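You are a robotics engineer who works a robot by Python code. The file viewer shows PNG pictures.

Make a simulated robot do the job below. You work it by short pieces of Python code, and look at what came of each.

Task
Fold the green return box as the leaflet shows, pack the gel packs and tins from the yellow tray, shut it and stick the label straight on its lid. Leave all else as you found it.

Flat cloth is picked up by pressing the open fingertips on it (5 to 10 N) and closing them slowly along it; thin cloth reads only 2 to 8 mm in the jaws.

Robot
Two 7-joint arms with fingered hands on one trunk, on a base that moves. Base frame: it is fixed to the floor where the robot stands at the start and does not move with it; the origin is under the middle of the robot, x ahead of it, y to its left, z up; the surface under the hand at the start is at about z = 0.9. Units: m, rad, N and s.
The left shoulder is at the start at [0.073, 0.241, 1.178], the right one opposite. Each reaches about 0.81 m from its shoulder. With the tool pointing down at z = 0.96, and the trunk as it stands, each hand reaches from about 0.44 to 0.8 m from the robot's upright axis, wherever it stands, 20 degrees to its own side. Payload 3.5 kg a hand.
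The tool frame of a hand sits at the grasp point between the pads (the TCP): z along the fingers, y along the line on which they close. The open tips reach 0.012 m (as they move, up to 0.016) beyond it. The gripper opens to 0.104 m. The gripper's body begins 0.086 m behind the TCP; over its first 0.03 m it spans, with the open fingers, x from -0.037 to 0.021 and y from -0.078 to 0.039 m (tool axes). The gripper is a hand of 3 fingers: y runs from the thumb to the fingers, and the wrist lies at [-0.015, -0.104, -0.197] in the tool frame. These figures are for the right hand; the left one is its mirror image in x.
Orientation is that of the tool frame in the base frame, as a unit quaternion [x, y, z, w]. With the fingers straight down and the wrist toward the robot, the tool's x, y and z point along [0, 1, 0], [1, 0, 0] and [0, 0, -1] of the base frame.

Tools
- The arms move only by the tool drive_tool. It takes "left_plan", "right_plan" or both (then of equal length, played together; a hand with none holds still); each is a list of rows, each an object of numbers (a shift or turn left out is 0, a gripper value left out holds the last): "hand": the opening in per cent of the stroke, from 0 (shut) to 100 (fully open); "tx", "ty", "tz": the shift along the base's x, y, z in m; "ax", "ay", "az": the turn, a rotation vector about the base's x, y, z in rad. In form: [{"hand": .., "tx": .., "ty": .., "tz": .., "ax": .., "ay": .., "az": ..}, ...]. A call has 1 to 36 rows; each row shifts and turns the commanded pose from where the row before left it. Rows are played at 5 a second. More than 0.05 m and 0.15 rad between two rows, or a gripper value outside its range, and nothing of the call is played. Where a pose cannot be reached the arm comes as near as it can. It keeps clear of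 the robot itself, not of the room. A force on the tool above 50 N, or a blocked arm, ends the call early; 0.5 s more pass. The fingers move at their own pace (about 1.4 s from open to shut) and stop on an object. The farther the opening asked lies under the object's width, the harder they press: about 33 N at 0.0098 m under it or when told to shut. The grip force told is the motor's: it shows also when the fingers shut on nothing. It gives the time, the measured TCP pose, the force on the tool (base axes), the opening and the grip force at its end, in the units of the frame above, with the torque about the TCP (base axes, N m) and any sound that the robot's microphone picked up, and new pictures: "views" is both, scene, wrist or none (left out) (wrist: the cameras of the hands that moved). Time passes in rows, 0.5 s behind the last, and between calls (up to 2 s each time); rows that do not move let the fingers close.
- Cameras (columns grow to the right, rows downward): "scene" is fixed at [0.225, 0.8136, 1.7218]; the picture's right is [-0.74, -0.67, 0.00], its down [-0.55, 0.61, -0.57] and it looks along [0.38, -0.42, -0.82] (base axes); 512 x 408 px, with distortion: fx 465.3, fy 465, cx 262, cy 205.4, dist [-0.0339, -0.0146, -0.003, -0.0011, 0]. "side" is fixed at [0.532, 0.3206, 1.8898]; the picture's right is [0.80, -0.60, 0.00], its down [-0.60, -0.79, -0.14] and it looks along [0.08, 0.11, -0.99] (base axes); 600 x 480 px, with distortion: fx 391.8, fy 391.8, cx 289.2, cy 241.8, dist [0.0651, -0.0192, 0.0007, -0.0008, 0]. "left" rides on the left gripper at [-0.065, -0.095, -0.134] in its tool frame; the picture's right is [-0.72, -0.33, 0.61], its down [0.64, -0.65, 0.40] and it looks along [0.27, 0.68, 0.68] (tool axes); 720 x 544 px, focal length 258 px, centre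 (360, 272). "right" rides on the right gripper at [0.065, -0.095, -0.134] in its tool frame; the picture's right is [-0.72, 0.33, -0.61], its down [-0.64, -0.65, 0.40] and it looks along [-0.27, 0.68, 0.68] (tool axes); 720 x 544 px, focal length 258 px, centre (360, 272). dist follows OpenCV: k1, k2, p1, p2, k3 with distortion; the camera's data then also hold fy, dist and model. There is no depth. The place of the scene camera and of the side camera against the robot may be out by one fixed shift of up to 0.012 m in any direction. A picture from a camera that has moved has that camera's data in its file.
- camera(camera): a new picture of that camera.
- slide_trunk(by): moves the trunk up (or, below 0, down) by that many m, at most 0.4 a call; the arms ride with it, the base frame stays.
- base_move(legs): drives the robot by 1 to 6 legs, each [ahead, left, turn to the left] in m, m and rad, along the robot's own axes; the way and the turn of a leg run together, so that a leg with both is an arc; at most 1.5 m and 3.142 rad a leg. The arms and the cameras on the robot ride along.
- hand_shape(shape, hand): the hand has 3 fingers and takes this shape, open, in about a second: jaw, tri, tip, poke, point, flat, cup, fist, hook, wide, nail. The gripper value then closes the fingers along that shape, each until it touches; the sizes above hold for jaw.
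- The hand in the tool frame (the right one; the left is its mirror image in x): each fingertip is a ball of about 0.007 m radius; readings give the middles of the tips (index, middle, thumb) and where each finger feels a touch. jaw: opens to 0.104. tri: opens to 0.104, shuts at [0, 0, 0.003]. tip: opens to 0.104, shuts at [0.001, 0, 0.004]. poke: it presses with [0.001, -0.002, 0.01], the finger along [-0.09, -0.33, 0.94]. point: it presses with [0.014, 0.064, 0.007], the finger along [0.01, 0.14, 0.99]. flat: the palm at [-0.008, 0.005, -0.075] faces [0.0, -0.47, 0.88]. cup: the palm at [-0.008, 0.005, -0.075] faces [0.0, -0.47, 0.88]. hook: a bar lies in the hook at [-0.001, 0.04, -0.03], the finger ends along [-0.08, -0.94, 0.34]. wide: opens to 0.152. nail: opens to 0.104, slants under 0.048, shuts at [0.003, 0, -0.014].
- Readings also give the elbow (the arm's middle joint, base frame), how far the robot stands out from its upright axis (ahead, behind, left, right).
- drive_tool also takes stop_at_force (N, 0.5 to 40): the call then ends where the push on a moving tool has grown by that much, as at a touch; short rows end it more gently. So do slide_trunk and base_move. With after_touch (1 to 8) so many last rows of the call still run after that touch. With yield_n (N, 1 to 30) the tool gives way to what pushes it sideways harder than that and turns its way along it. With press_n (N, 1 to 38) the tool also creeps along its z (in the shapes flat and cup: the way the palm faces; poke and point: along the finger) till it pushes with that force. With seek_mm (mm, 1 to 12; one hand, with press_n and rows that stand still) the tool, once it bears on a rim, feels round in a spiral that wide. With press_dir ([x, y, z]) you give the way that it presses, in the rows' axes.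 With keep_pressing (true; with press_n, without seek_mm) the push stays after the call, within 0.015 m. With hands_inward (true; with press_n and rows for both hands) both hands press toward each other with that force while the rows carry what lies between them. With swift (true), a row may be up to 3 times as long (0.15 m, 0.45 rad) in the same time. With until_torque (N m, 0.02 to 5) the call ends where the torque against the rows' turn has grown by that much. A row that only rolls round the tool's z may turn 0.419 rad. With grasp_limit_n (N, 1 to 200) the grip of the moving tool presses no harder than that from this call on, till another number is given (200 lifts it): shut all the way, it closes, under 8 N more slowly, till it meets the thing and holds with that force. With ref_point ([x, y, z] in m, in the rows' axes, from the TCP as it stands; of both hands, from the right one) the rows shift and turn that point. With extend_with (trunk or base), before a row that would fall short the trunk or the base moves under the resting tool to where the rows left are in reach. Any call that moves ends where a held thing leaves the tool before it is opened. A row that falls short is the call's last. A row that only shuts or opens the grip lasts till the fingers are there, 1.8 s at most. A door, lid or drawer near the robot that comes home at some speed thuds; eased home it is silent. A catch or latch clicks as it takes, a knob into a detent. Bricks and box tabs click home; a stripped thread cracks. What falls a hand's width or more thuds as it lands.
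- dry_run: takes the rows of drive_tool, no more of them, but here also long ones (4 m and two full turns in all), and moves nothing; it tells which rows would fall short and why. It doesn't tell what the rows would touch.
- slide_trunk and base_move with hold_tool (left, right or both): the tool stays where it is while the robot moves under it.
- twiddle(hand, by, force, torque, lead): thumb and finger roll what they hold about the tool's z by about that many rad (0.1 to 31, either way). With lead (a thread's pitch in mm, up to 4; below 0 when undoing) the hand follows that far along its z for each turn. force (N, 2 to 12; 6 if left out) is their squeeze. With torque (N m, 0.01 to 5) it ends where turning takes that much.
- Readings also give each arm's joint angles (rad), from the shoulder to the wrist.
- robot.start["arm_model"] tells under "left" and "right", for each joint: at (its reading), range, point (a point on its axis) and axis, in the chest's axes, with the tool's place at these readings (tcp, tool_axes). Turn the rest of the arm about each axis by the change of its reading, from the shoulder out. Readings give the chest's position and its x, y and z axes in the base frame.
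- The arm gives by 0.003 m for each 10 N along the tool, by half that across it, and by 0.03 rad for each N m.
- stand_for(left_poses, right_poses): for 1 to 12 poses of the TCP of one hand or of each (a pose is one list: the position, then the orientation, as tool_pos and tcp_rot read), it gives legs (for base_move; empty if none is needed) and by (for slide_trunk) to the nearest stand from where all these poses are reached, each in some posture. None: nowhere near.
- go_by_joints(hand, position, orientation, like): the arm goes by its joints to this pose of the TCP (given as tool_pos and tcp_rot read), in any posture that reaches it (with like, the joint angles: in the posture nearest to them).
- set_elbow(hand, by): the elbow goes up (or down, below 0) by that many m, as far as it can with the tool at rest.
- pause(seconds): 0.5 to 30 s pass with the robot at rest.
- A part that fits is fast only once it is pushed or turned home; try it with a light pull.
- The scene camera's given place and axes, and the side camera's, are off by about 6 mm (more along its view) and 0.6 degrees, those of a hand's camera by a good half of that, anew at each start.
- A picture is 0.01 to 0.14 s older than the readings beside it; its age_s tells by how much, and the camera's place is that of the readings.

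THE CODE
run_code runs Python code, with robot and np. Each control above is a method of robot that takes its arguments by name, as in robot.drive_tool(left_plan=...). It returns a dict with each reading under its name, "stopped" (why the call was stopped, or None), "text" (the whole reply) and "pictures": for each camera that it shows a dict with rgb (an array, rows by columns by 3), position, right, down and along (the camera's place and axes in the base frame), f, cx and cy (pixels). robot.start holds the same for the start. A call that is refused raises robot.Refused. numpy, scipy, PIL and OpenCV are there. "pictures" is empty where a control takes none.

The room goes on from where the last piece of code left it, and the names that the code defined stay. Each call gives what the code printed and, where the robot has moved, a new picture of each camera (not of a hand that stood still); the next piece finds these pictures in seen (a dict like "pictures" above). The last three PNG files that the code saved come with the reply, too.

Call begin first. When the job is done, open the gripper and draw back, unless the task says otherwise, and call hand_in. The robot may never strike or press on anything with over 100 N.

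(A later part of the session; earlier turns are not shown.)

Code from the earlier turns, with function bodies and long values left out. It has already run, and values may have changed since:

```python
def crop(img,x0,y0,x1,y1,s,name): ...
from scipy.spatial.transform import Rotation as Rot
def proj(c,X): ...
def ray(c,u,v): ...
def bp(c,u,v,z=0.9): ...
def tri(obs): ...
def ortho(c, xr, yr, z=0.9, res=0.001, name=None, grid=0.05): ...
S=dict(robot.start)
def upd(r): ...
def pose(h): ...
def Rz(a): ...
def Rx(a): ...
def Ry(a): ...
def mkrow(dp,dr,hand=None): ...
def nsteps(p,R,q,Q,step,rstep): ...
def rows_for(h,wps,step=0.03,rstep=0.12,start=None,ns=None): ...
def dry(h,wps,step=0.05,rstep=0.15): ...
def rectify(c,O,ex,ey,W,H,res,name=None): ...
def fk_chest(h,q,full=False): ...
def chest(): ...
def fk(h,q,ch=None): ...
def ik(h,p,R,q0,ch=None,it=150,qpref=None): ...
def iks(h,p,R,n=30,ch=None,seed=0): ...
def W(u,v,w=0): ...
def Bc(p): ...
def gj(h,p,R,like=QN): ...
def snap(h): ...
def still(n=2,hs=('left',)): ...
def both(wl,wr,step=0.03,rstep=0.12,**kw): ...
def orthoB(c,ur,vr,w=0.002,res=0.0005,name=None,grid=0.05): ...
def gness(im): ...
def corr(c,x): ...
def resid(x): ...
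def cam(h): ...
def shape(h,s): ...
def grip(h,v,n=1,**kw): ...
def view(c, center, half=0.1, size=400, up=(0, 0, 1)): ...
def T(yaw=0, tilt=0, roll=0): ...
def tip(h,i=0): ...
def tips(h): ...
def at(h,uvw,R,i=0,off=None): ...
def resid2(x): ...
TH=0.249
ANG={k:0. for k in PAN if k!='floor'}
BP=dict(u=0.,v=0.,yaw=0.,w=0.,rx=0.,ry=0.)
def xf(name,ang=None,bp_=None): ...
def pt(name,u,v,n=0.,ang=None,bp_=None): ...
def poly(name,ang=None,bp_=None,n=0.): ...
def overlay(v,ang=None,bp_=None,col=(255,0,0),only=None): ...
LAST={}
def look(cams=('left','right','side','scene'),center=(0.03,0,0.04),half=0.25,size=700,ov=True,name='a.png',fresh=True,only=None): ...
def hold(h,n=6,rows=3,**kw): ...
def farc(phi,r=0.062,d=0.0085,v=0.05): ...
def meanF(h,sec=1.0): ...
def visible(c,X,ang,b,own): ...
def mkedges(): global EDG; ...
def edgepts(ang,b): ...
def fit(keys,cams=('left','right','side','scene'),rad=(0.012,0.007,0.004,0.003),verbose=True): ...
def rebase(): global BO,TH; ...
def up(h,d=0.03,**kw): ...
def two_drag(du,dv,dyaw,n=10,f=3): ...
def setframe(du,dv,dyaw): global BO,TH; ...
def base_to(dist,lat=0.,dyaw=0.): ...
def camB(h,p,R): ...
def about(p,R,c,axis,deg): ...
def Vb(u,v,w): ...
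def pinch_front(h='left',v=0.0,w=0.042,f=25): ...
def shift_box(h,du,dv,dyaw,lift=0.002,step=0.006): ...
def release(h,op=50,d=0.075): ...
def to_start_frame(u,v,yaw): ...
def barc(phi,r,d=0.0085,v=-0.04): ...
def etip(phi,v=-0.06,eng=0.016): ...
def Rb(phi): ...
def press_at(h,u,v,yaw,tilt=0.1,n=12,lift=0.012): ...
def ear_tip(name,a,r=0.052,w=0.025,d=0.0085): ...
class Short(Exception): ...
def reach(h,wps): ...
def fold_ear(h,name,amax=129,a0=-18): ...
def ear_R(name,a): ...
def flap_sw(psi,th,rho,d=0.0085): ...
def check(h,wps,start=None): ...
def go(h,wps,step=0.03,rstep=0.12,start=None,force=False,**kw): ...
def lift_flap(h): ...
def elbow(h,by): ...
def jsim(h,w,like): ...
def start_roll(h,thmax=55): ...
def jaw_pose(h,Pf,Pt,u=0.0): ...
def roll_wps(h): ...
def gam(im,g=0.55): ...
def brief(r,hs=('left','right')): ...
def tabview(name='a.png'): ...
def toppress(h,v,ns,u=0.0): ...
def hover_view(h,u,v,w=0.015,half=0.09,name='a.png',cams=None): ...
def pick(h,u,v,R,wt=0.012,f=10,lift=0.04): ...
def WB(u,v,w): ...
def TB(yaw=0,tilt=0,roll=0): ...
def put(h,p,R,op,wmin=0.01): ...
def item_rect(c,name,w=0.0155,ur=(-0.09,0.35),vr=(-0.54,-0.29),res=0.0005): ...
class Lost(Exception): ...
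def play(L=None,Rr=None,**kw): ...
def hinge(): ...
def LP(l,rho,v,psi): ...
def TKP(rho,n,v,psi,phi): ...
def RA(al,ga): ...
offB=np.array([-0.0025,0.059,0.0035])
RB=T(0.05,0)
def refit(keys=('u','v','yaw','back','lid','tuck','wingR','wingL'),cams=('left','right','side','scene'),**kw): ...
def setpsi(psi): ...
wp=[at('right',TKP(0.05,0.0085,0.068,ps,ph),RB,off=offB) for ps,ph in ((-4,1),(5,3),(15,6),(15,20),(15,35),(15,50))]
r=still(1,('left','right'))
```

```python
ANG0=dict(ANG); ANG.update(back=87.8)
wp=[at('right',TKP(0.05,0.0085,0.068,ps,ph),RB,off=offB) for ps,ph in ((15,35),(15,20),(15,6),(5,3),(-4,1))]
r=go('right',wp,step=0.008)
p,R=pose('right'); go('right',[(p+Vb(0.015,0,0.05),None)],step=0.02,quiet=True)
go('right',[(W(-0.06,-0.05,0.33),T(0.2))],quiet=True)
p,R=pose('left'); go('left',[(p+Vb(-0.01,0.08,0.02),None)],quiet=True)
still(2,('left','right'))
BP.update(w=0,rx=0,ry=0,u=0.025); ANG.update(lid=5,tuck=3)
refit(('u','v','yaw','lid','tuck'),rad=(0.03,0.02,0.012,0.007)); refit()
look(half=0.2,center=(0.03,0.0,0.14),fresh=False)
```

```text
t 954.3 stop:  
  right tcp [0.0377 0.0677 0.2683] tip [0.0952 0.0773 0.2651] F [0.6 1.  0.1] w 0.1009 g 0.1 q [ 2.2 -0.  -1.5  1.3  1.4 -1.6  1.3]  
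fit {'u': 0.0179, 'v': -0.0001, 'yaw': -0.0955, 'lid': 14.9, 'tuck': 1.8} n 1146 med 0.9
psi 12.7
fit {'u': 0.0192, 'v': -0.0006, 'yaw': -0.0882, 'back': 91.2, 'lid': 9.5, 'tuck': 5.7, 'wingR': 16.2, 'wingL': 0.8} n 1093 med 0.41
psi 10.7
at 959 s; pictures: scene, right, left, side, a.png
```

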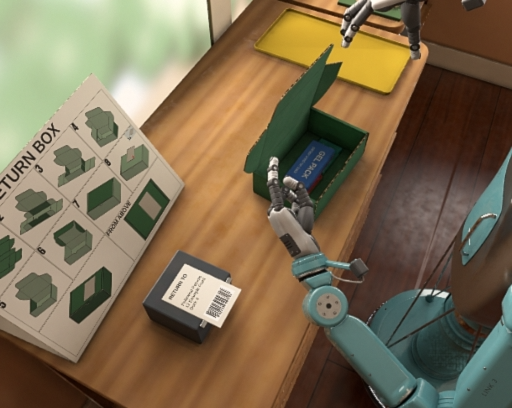

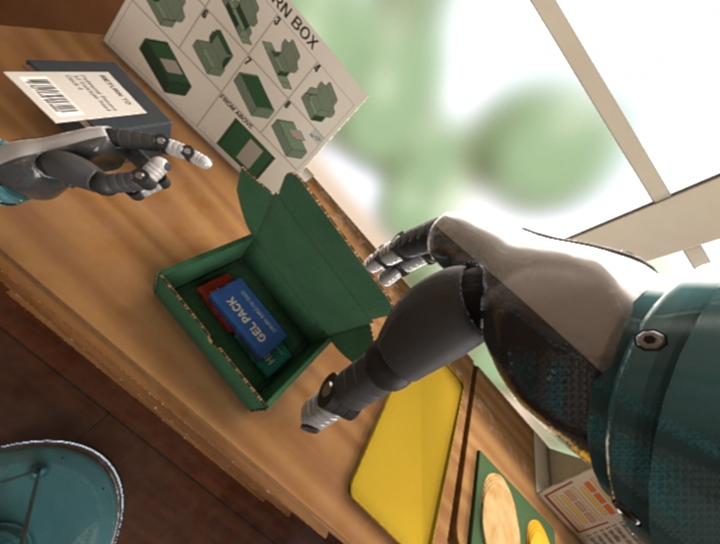

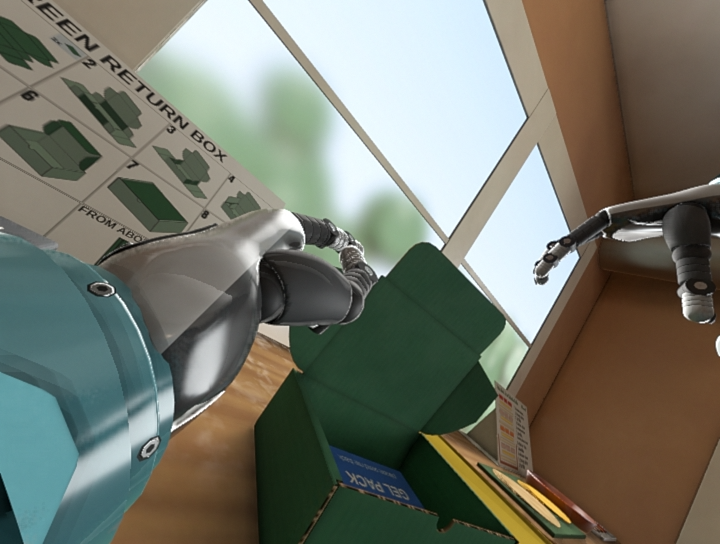

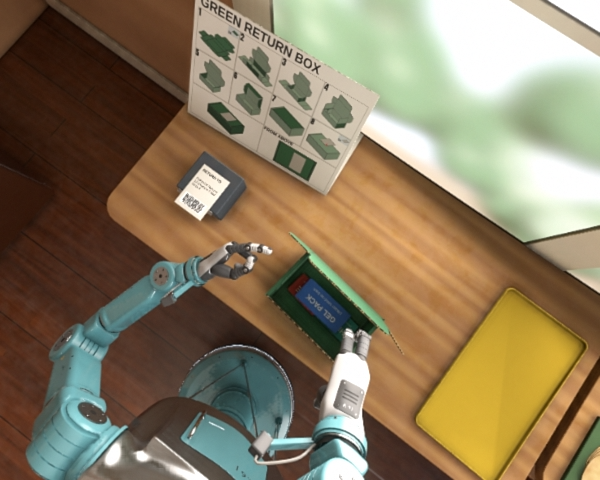

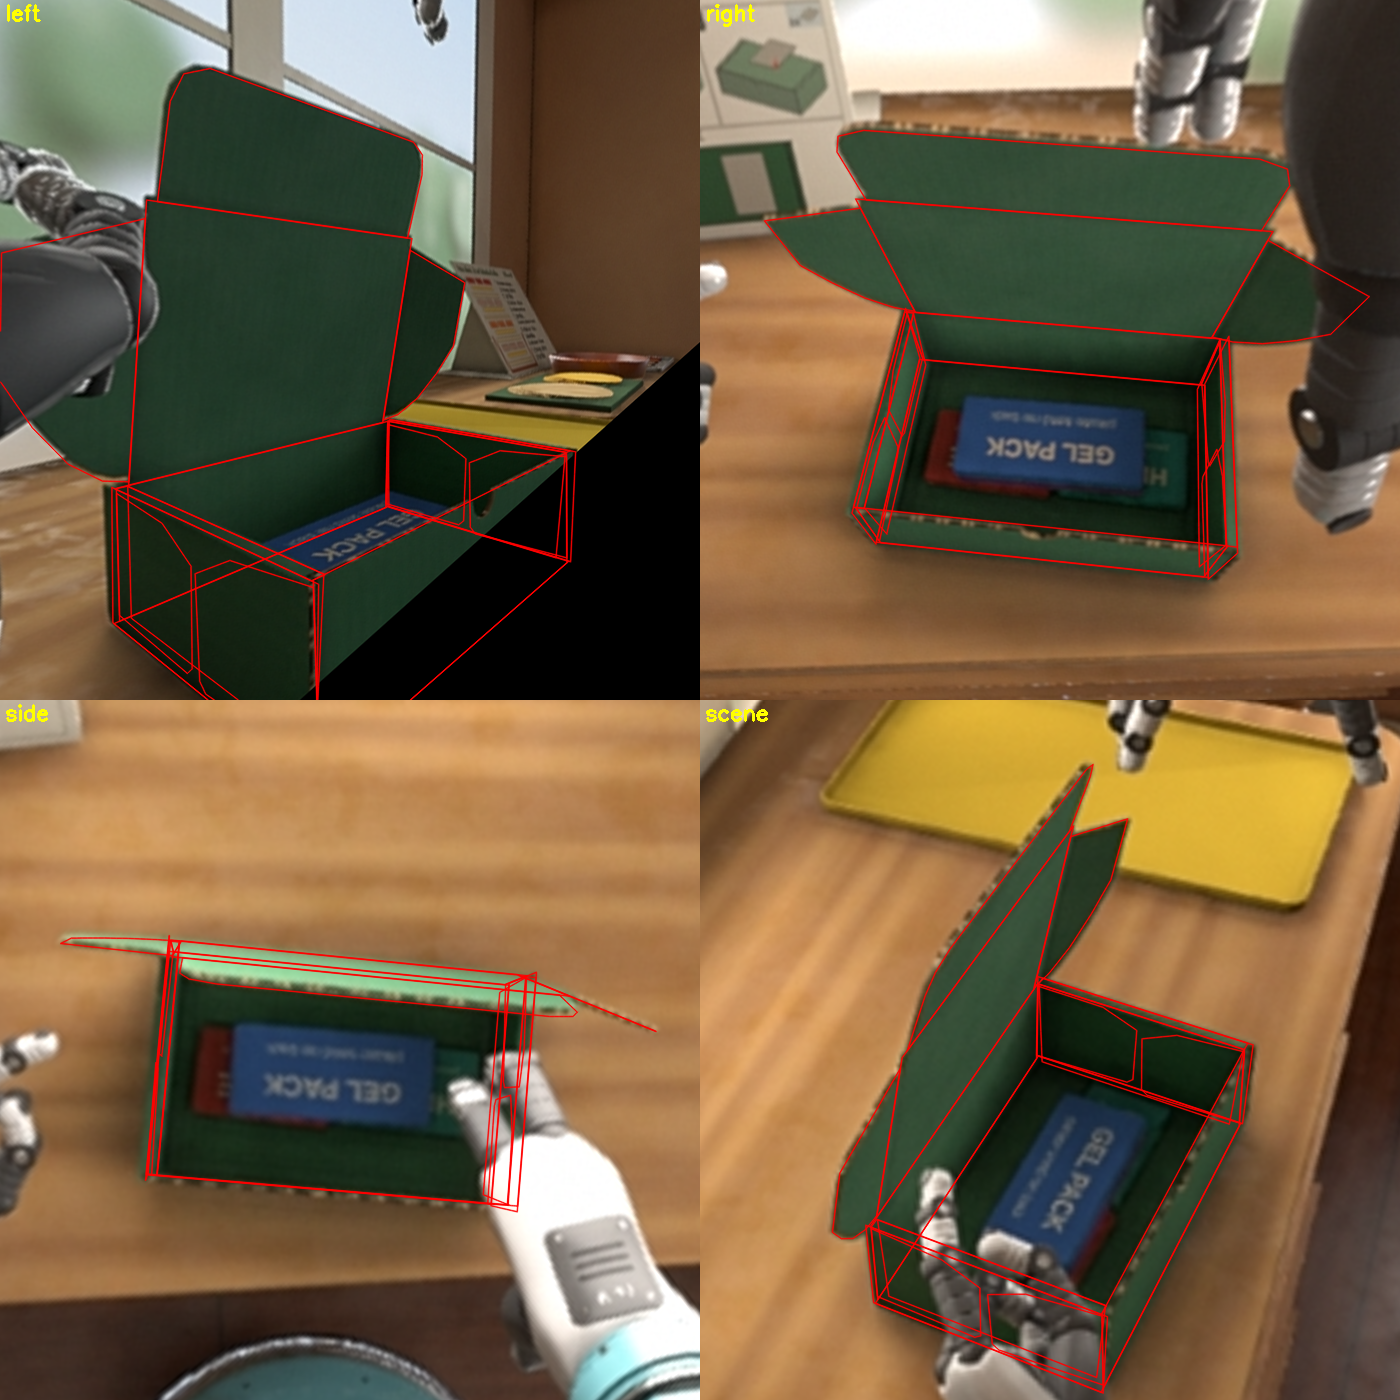

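```python
rebase()
def psi_(): return ANG['back']+ANG['lid']-90
def RC(psi,dn=18,s=1):
    p=np.radians(psi); el=np.array([-np.sin(p),0,np.cos(p)]); y=np.array([np.cos(p),0,np.sin(p)]); d=np.radians(dn)
    z=-np.cos(d)*np.array([0,s,0])-np.sin(d)*el
    return Rz(TH)*Rot.from_matrix(np.c_[np.cross(y,z),y,z])
ps=psi_(); Rc=RC(ps); zc=Rc.apply([0,0,1])
pc=W(*LP(0.117,0,0.096,ps))-zc*0.004
pre=pc-zc*0.10
print(Bc(pc),Bc(pre),reach('left',[(pc,Rc),(pre,Rc)]))
p,R=pose('left'); go('left',[(p+Vb(0,0.06,0.02),None)],quiet=True)
shape('left','jaw'); grip('left',32,1)
go('left',[(pre,Rc)]); still(2)
go('left',[(pc,Rc)],step=0.012,stop_at_force=2)
look(half=0.14,center=(0.05,0.1,0.18),ov=False)
```

```text
box vs start [0.0147 0.005  0.    ] -0.094
[0.0503 0.0998 0.189 ] [0.0446 0.1949 0.2193] [0.42  0.449]
t 963.8 stop:  
  left tcp [0.0438 0.195  0.2195] tip [0.0667 0.1893 0.2277] F [ 0.3  0.6 -0.5] w 0.0324 g 0.1 q [ 1.   1.  -0.6  1.6  2.2 -0.8  0.3]  
t 968.6 stop:  
  left tcp [0.0522 0.0981 0.1882] tip [0.0751 0.0924 0.1965] F [-0.1  0.2 -0.6] w 0.0324 g 0.1 q [ 1.1  0.9 -0.8  1.7  1.9 -0.5  0.5]
at 969 s; pictures: scene, left, side, a.png
```

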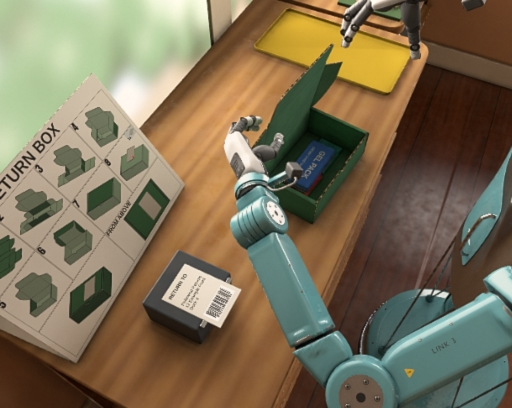

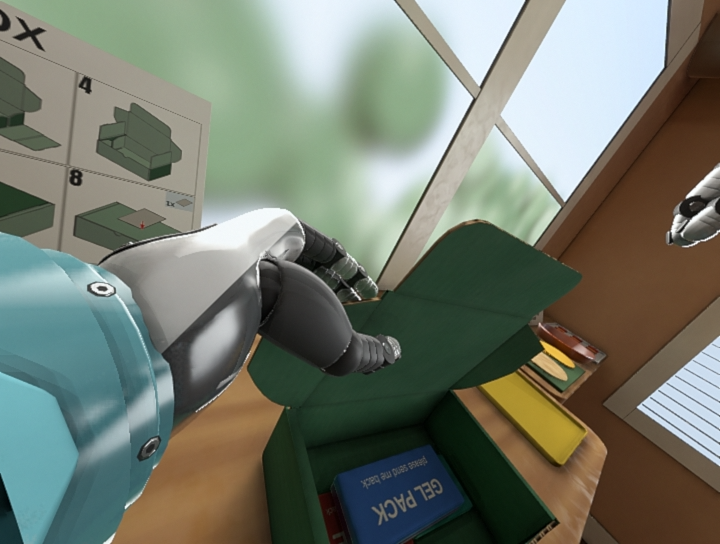

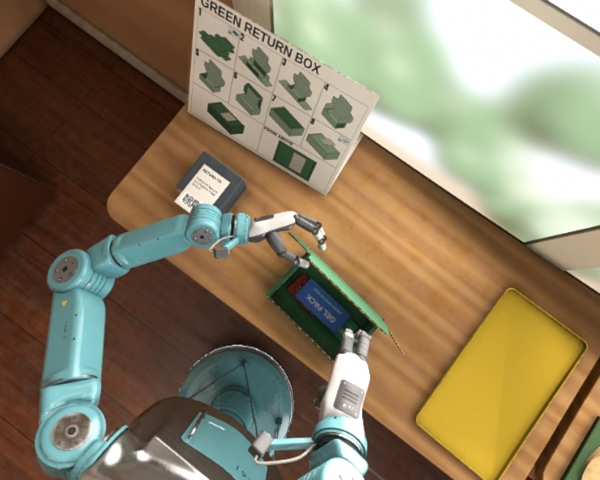

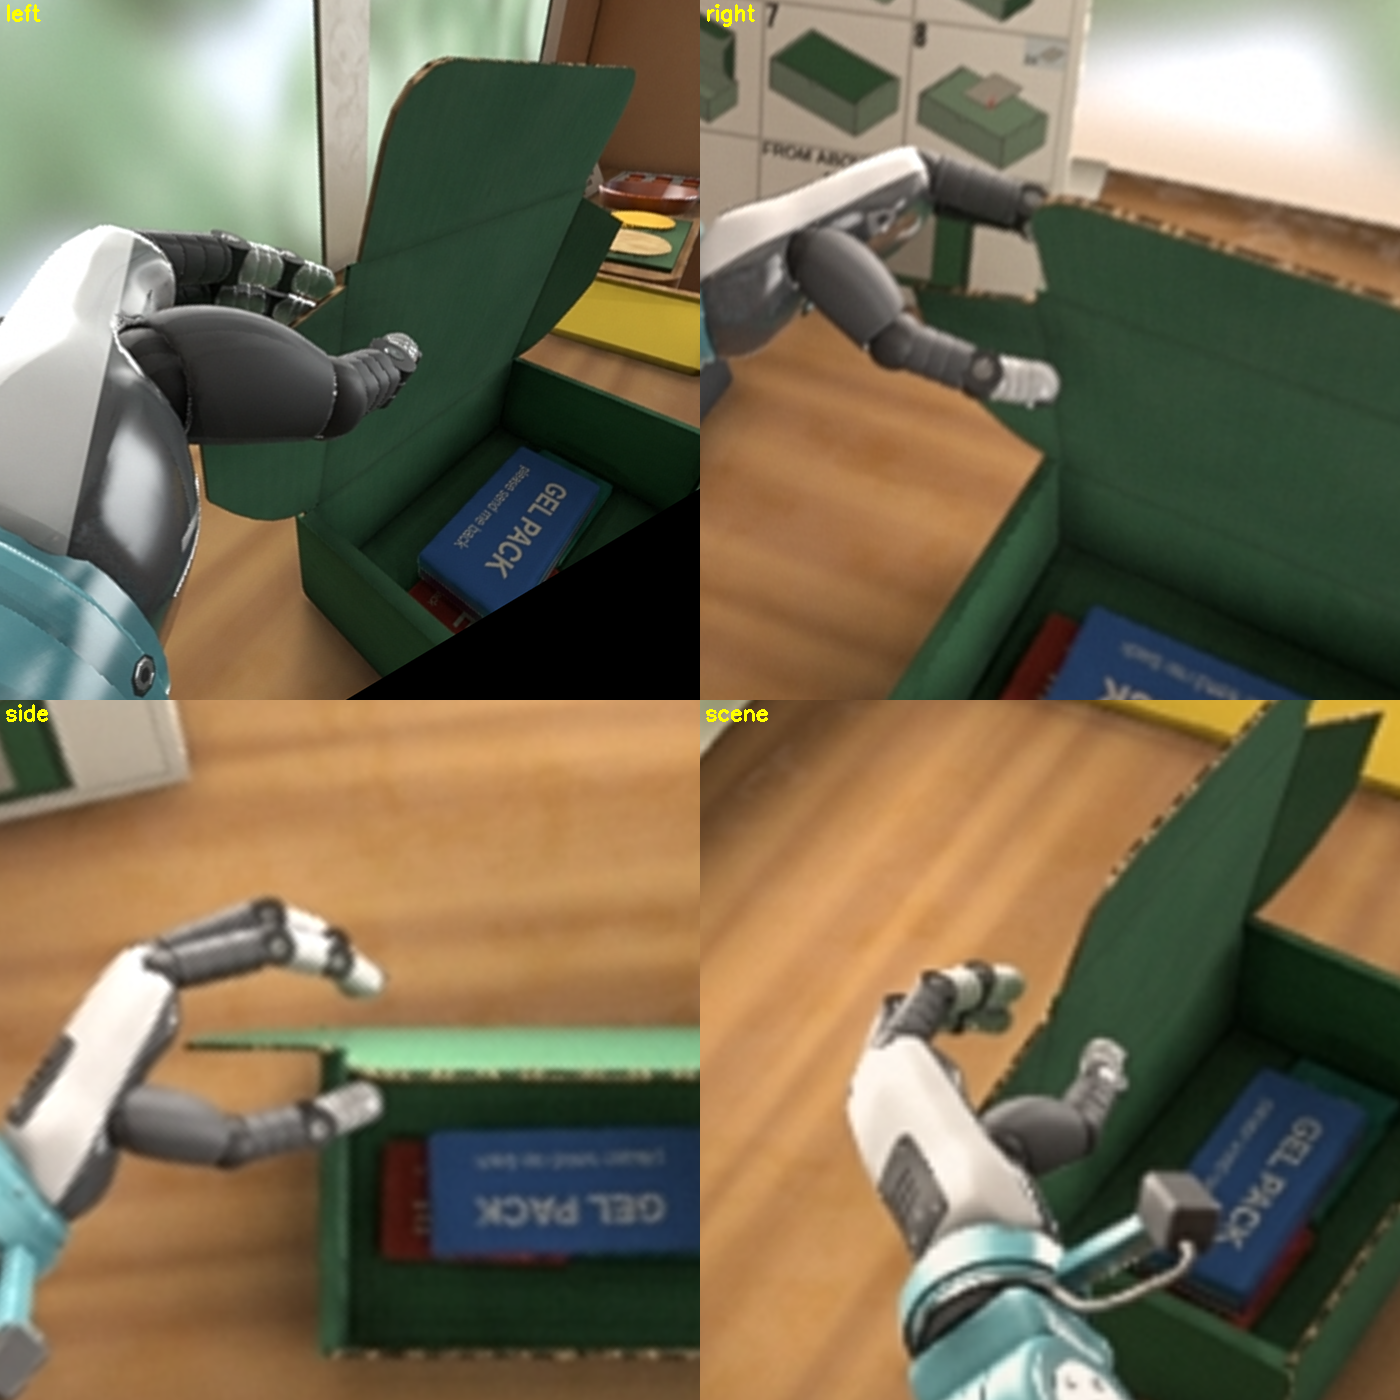

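```python
r=grip('left',0,2,grasp_limit_n=28); brief(r,['left'])
ps=psi_(); el=Vb(-np.sin(np.radians(ps)),0,np.cos(np.radians(ps)))
RB=T(0.05,0)
b0=TKP(0.05,0.02,0.079,ps,5)
go('right',[at('right',b0+[0,0,0.05],RB,off=offB)+(100,)],quiet=True)
go('right',[at('right',b0,RB,off=offB)],step=0.015,stop_at_force=2,quiet=True)
r=hold('left',6,rows=4,press_dir=[float(x) for x in -el])
wp=[at('right',TKP(0.051,0.0085,0.079,ps,ph),RB,off=offB) for ph in (5,15,30,45)]
r=go('right',wp,step=0.006); brief(r,['left'])
ANG['tuck']=42
refit(('u','v','yaw','w','ry','lid','tuck')); look(half=0.16,center=(0.04,0.04,0.17),fresh=False)
```

```text
t 970.8 stop:  
  left tcp [0.0516 0.098  0.1891] tip [0.0584 0.0926 0.1935] F [-0.  -0.7  0.2] w 0.0 g 28.0 q [ 1.1  0.9 -0.8  1.7  1.9 -0.5  0.5] touch [[-0.0055, 0.0028, 0.003], [0.0098, 0.0021, 0.0031], [0.0009, -0.0014, 0.0034]]
t 975.7 stop:  
  left tcp [0.0514 0.0983 0.1872] tip [0.058  0.0931 0.1929] F [-0.7 -1.7  5.5] w 0.0 g 28.1 q [ 1.1  0.9 -0.8  1.7  1.9 -0.5  0.5] touch [[-0.0061, 0.0027, 0.004], [0.0102, 0.0017, 0.0039], [0.0003, -0.0001, 0.0027]]
t 978.4 stop:  
  right tcp [-0.0504  0.0785  0.2545] tip [-0.0006  0.0858  0.2494] F [4.4 1.2 2.1] w 0.1006 g 0.1 q [ 2.3 -0.1 -1.6  1.5  1.5 -1.6  1.6] touch [[0.006, 0.0478, 0.008], -, -]
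t 978.4 stop:  
  left tcp [0.0499 0.0975 0.1819] tip [0.0518 0.0928 0.1882] F [-6.9 -0.9  2.1] w 0.0 g 28.0 q [ 1.   0.8 -0.8  1.7  1.9 -0.5  0.5] touch [[-0.0061, -0.0018, 0.0032], [0.0127, 0.0044, 0.0038], [0.0013, -0.0016, 0.0038]]
fit {'u': 0.0082, 'v': -0.0009, 'yaw': -0.0026, 'w': -0.0032, 'ry': -0.0683, 'lid': 7.3, 'tuck': 47.6} n 670 med 0.61
psi 8.5
at 978 s; pictures: scene, right, left, side, a.png
```

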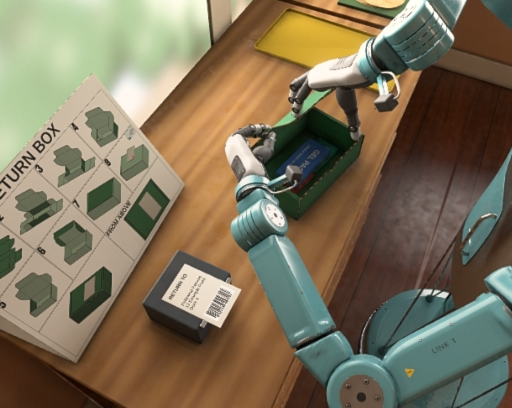

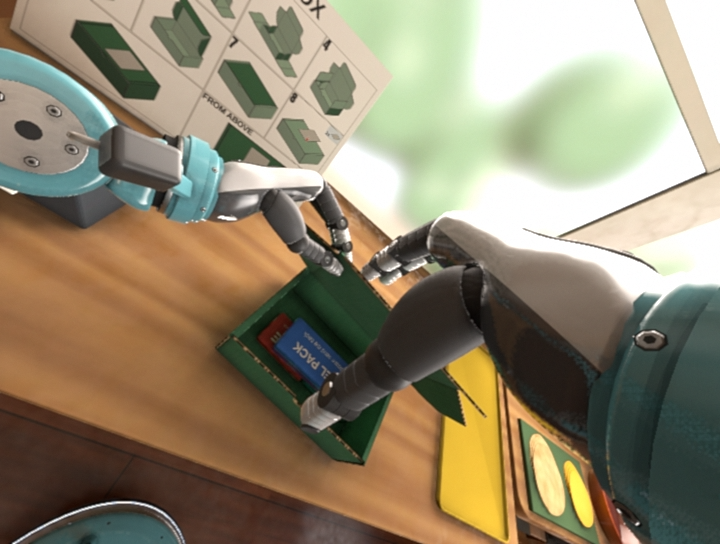

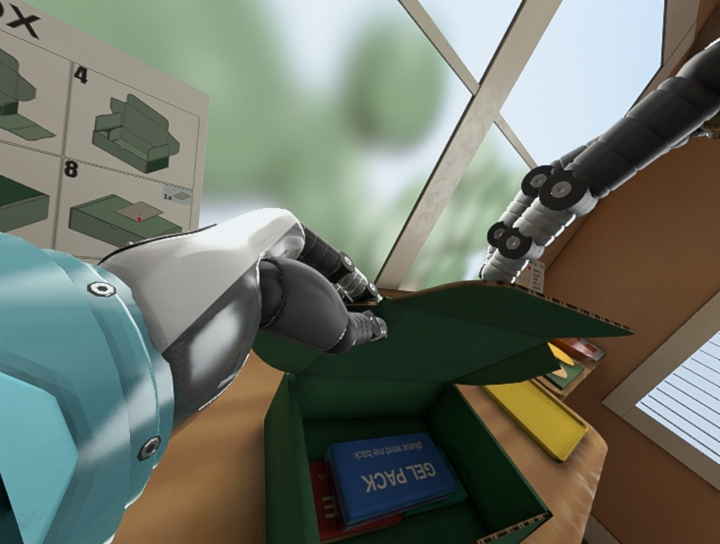

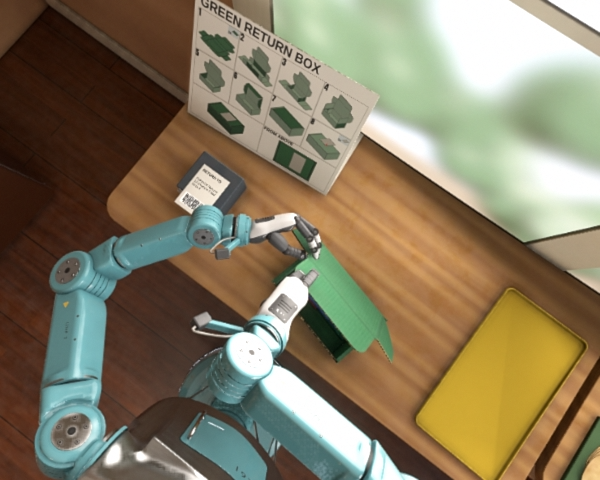

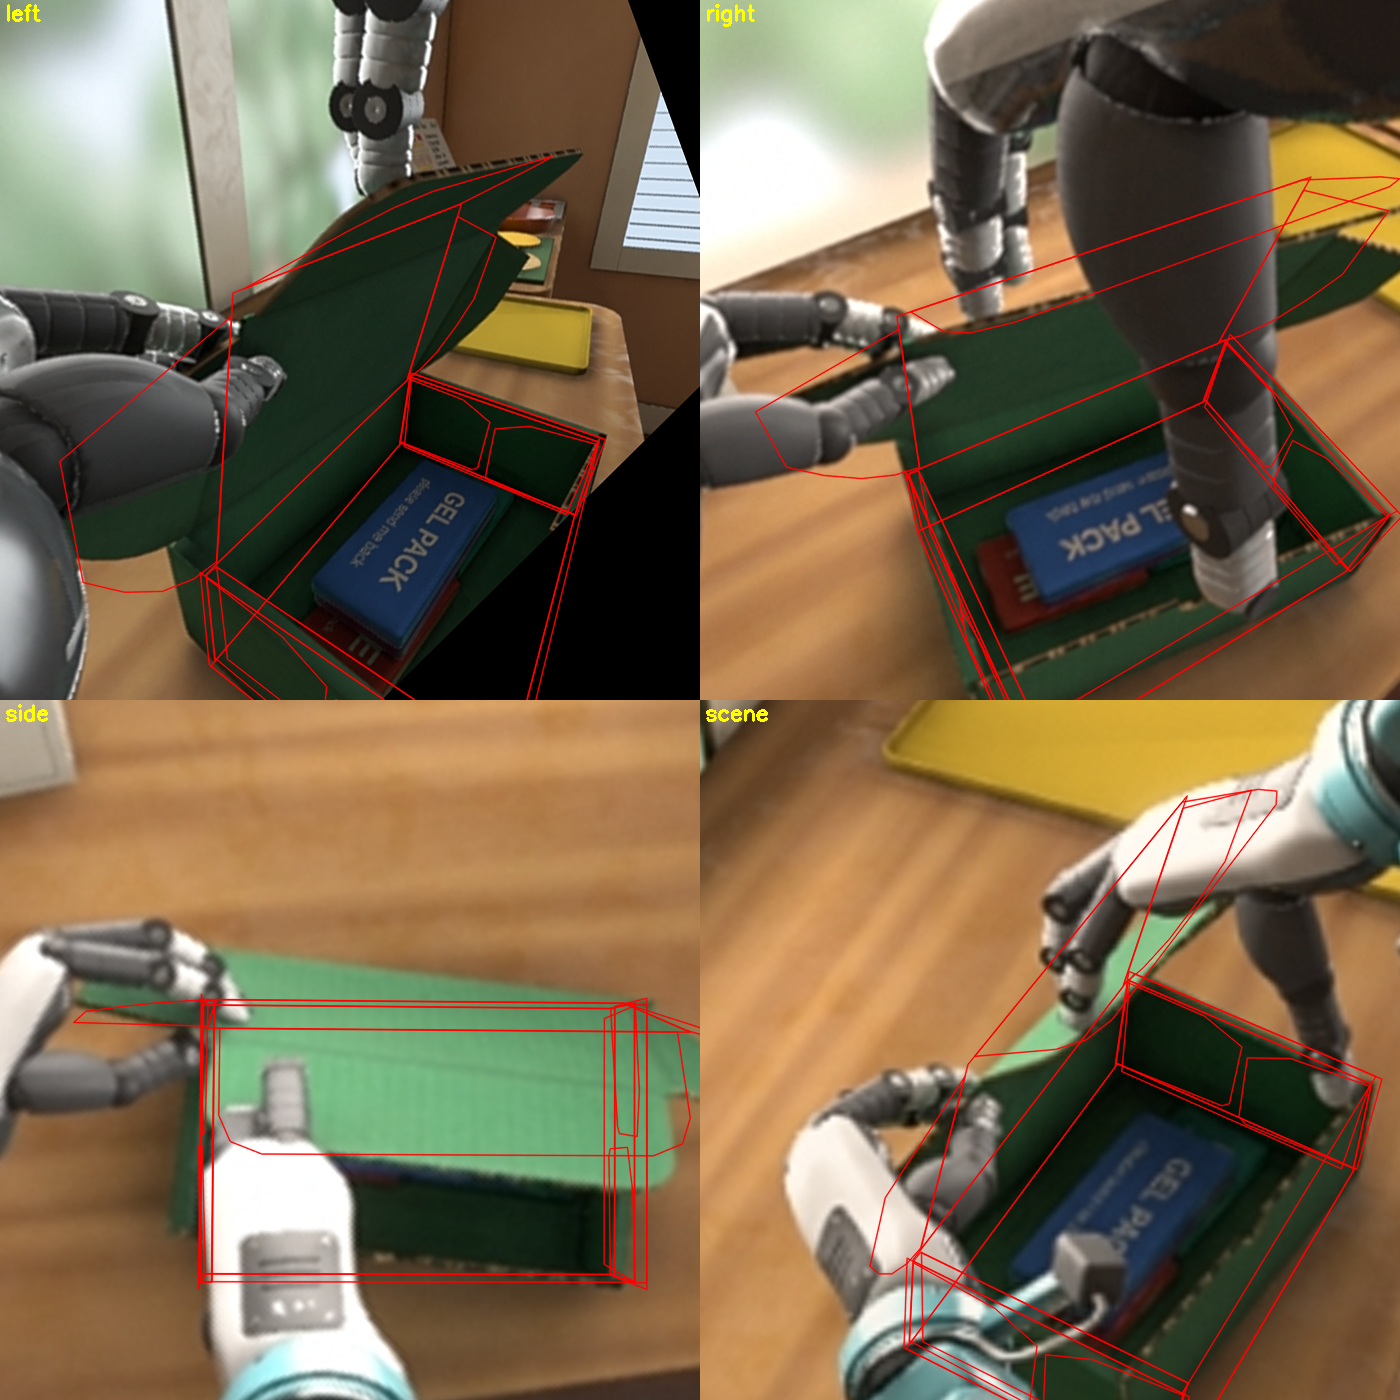

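```python
BP.update(u=0.012,v=0.008,yaw=-0.12,w=0,ry=0,rx=0); ANG.update(lid=25,tuck=22,back=91)
fit(['u','v','yaw','lid','tuck'],rad=(0.02,0.012,0.007)); fit(['u','v','yaw','w','rx','ry','back','lid','tuck','wingL','wingR'])
look(half=0.2,center=(0.03,0.0,0.14),fresh=False)
print(meanF('left'),meanF('right'), S['left_wrist_torque'],S['right_wrist_torque']); print(tips('left'),tips('right'))
```

```text
fit {'u': 0.0178, 'v': 0.0034, 'yaw': -0.1155, 'lid': 24.0, 'tuck': 21.1} n 1046 med 0.69
fit {'u': 0.0175, 'v': 0.0039, 'yaw': -0.1155, 'w': 0.0011, 'rx': -0.0005, 'ry': -0.0002, 'back': 91.2, 'lid': 24.1, 'tuck': 20.2, 'wingL': -3.8, 'wingR': 15.3} n 991 med 0.42
[-6.3609 -1.8381  4.6   ] [2.9734 0.2429 2.3   ] [0.03, -0.09, -0.09] [0.01, -0.1, -0.03]
[[0.052  0.0935 0.1876]
 [0.0596 0.0975 0.1706]
 [0.0424 0.0951 0.1775]] [[-0.0024  0.0864  0.249 ]
 [ 0.0096  0.0693  0.2497]
 [-0.1105  0.075   0.2522]]
at 980 s; pictures: scene, side, a.png
```

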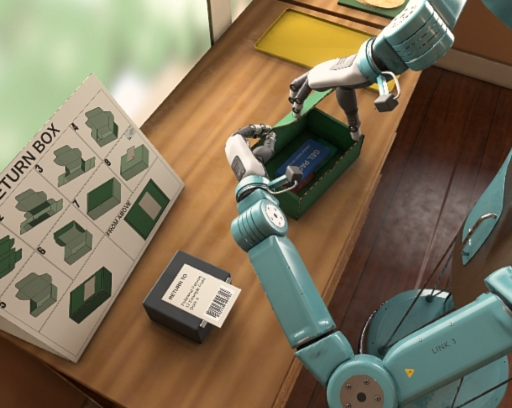

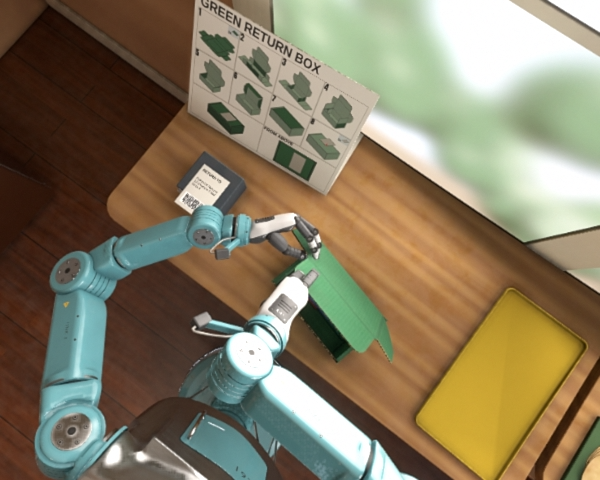

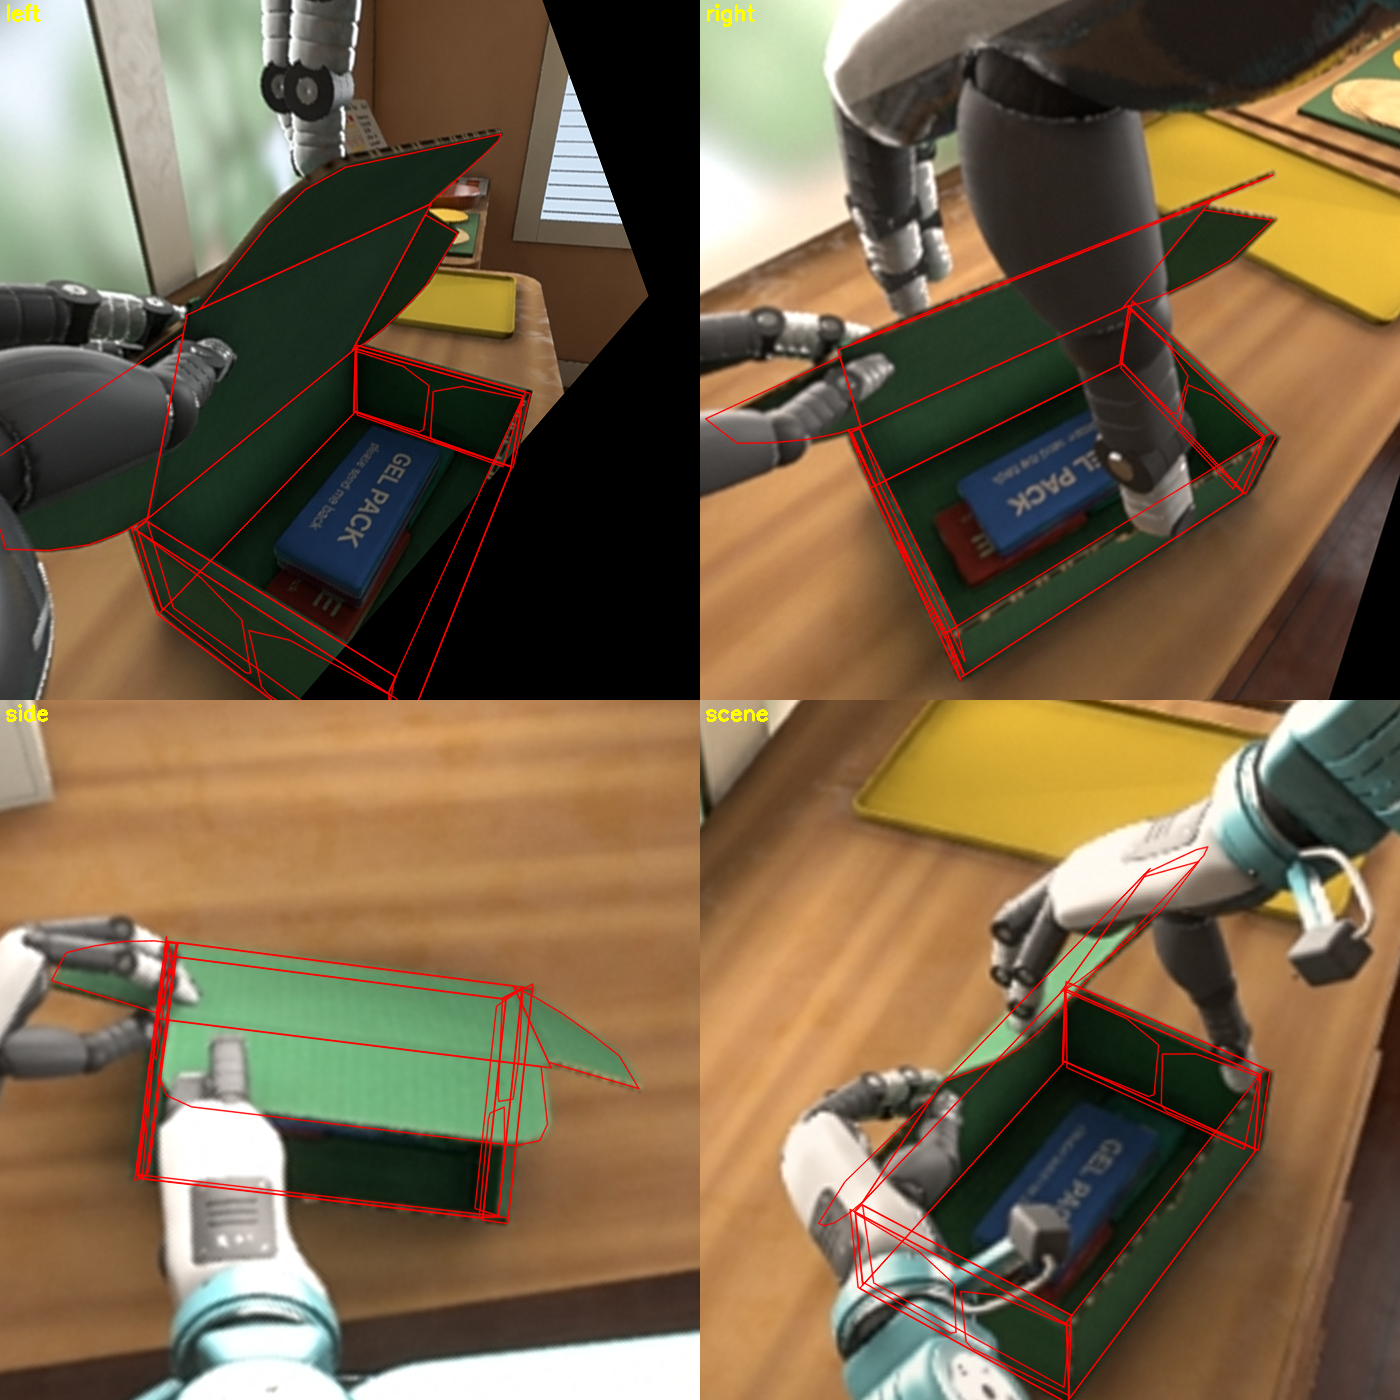

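```python
p,R=pose('right'); go('right',[(p+Vb(0.03,0,0.02),None),(p+Vb(0.04,0,0.06),None)],step=0.008,quiet=True)
grip('left',32,2,grasp_limit_n=200)
p,R=pose('left'); go('left',[(p-R.apply([0,0,0.10])+Vb(0.008,0,0),None)],step=0.015,stop_at_force=3)
go('right',[(W(-0.07,-0.03,0.32),T(0.1))],quiet=True); still(2,('left','right'))
ANG.update(lid=12,tuck=8); BP.update(w=0,rx=0,ry=0)
refit(('u','v','yaw','lid','tuck'),rad=(0.02,0.012,0.007)); refit()
look(half=0.2,center=(0.03,0.0,0.14),fresh=False)
```

```text
t 989.3 stop:  
  left tcp [0.0568 0.1943 0.2084] tip [0.0785 0.189  0.217 ] F [0.7 0.2 1. ] w 0.0326 g 0.0 q [ 1.   0.9 -0.6  1.5  2.1 -0.8  0.3]  
fit {'u': 0.0174, 'v': 0.0039, 'yaw': -0.109, 'lid': 11.8, 'tuck': 9.4} n 1201 med 0.71
psi 13.1
fit {'u': 0.0176, 'v': 0.004, 'yaw': -0.1119, 'back': 91.5, 'lid': 11.3, 'tuck': 9.9, 'wingR': 15.1, 'wingL': 0.7} n 1170 med 0.5
psi 12.8
at 991 s; pictures: scene, right, left, side, a.png
```

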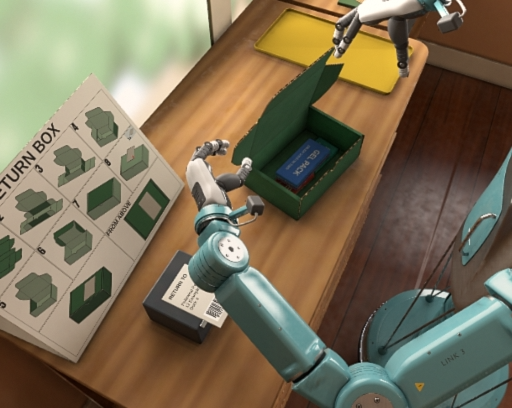

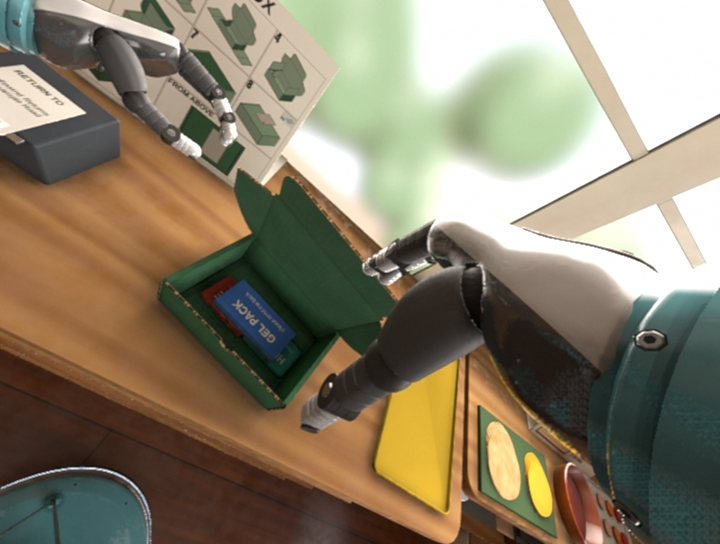

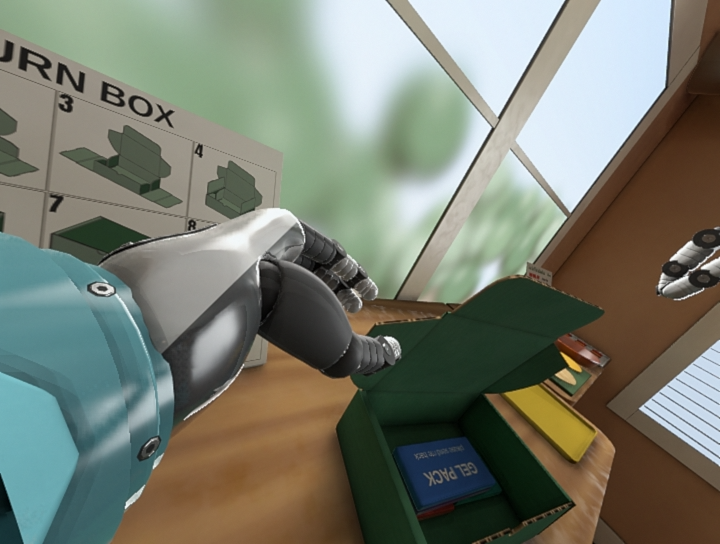

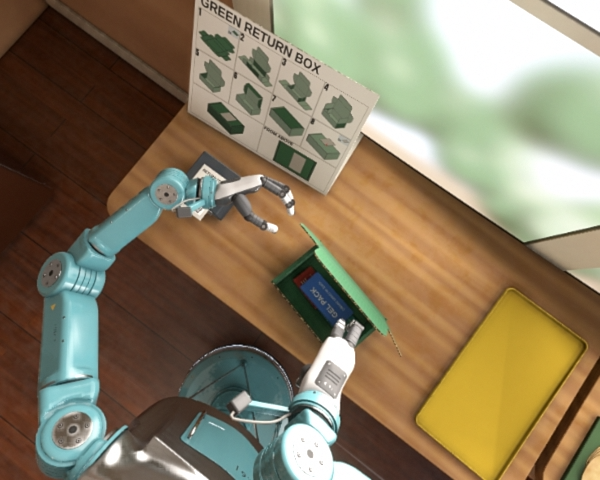

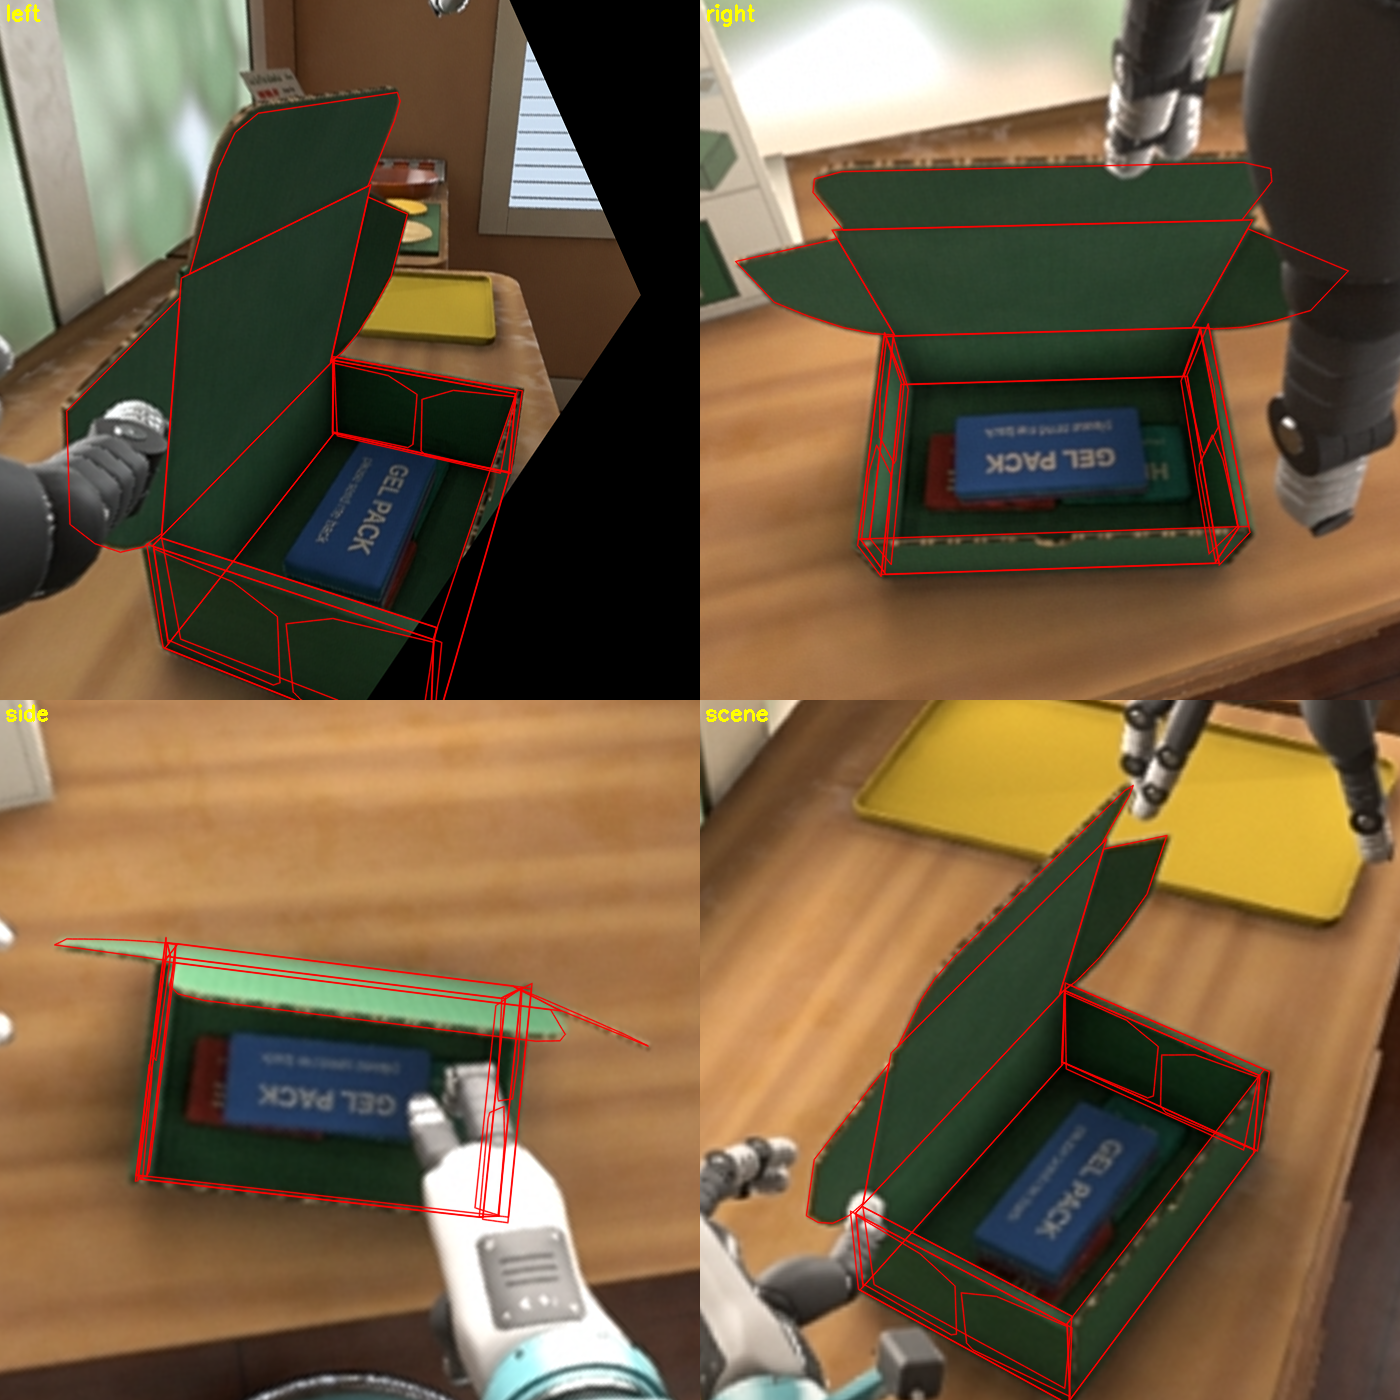

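```python
p,R=pose('left'); go('left',[(p+Vb(-0.03,0.05,0.02),None)],quiet=True)
rebase()
go('right',[(W(-0.10,-0.01,0.2),T(0),45)],quiet=True)
pinch_front('right',v=0.0,w=0.045,f=28)
du,dv,dy=to_start_frame(0.0,-0.006,0.045); print(du,dv,dy)
shift_box('right',du,dv,dy,lift=0.001)
release('right',40,0.08)
refit(); look(half=0.2,center=(0.0,0.0,0.14),fresh=False)
```

```text
box vs start [0.0326 0.0073 0.    ] -0.206
t 1001.2 stop:  
  right tcp [-0.0727  0.0023  0.0452] tip [-0.0701  0.0083  0.0418] F [1.  1.3 0. ] w 0.0 g 27.4 q [ 2.   0.  -1.9  1.9  1.2 -1.5  2.2] touch [[0.0054, -0.0019, 0.004], [-0.0119, -0.0013, 0.0037], [-0.0004, -0.0054, 0.0016]]
-0.029214588052531406 -0.01972060301712389 0.25060974175978407
t 1004.9 stop:  
  right tcp [-0.1001 -0.0378  0.0448] tip [-0.0991 -0.0314  0.0414] F [0.5 0.1 1. ] w 0.0 g 27.7 q [ 2.1  0.2 -2.   2.1  1.1 -1.4  2.1] touch [[0.0068, -0.0018, 0.004], [-0.0126, -0.0017, 0.0025], [-0.0011, -0.0049, 0.0017]]
fit {'u': -0.0301, 'v': -0.0218, 'yaw': 0.2378, 'back': 91.2, 'lid': 11.2, 'tuck': 7.9, 'wingR': 14.8, 'wingL': 1.6} n 1077 med 0.49
psi 12.4
at 1008 s; pictures: scene, right, left, side, a.png
```

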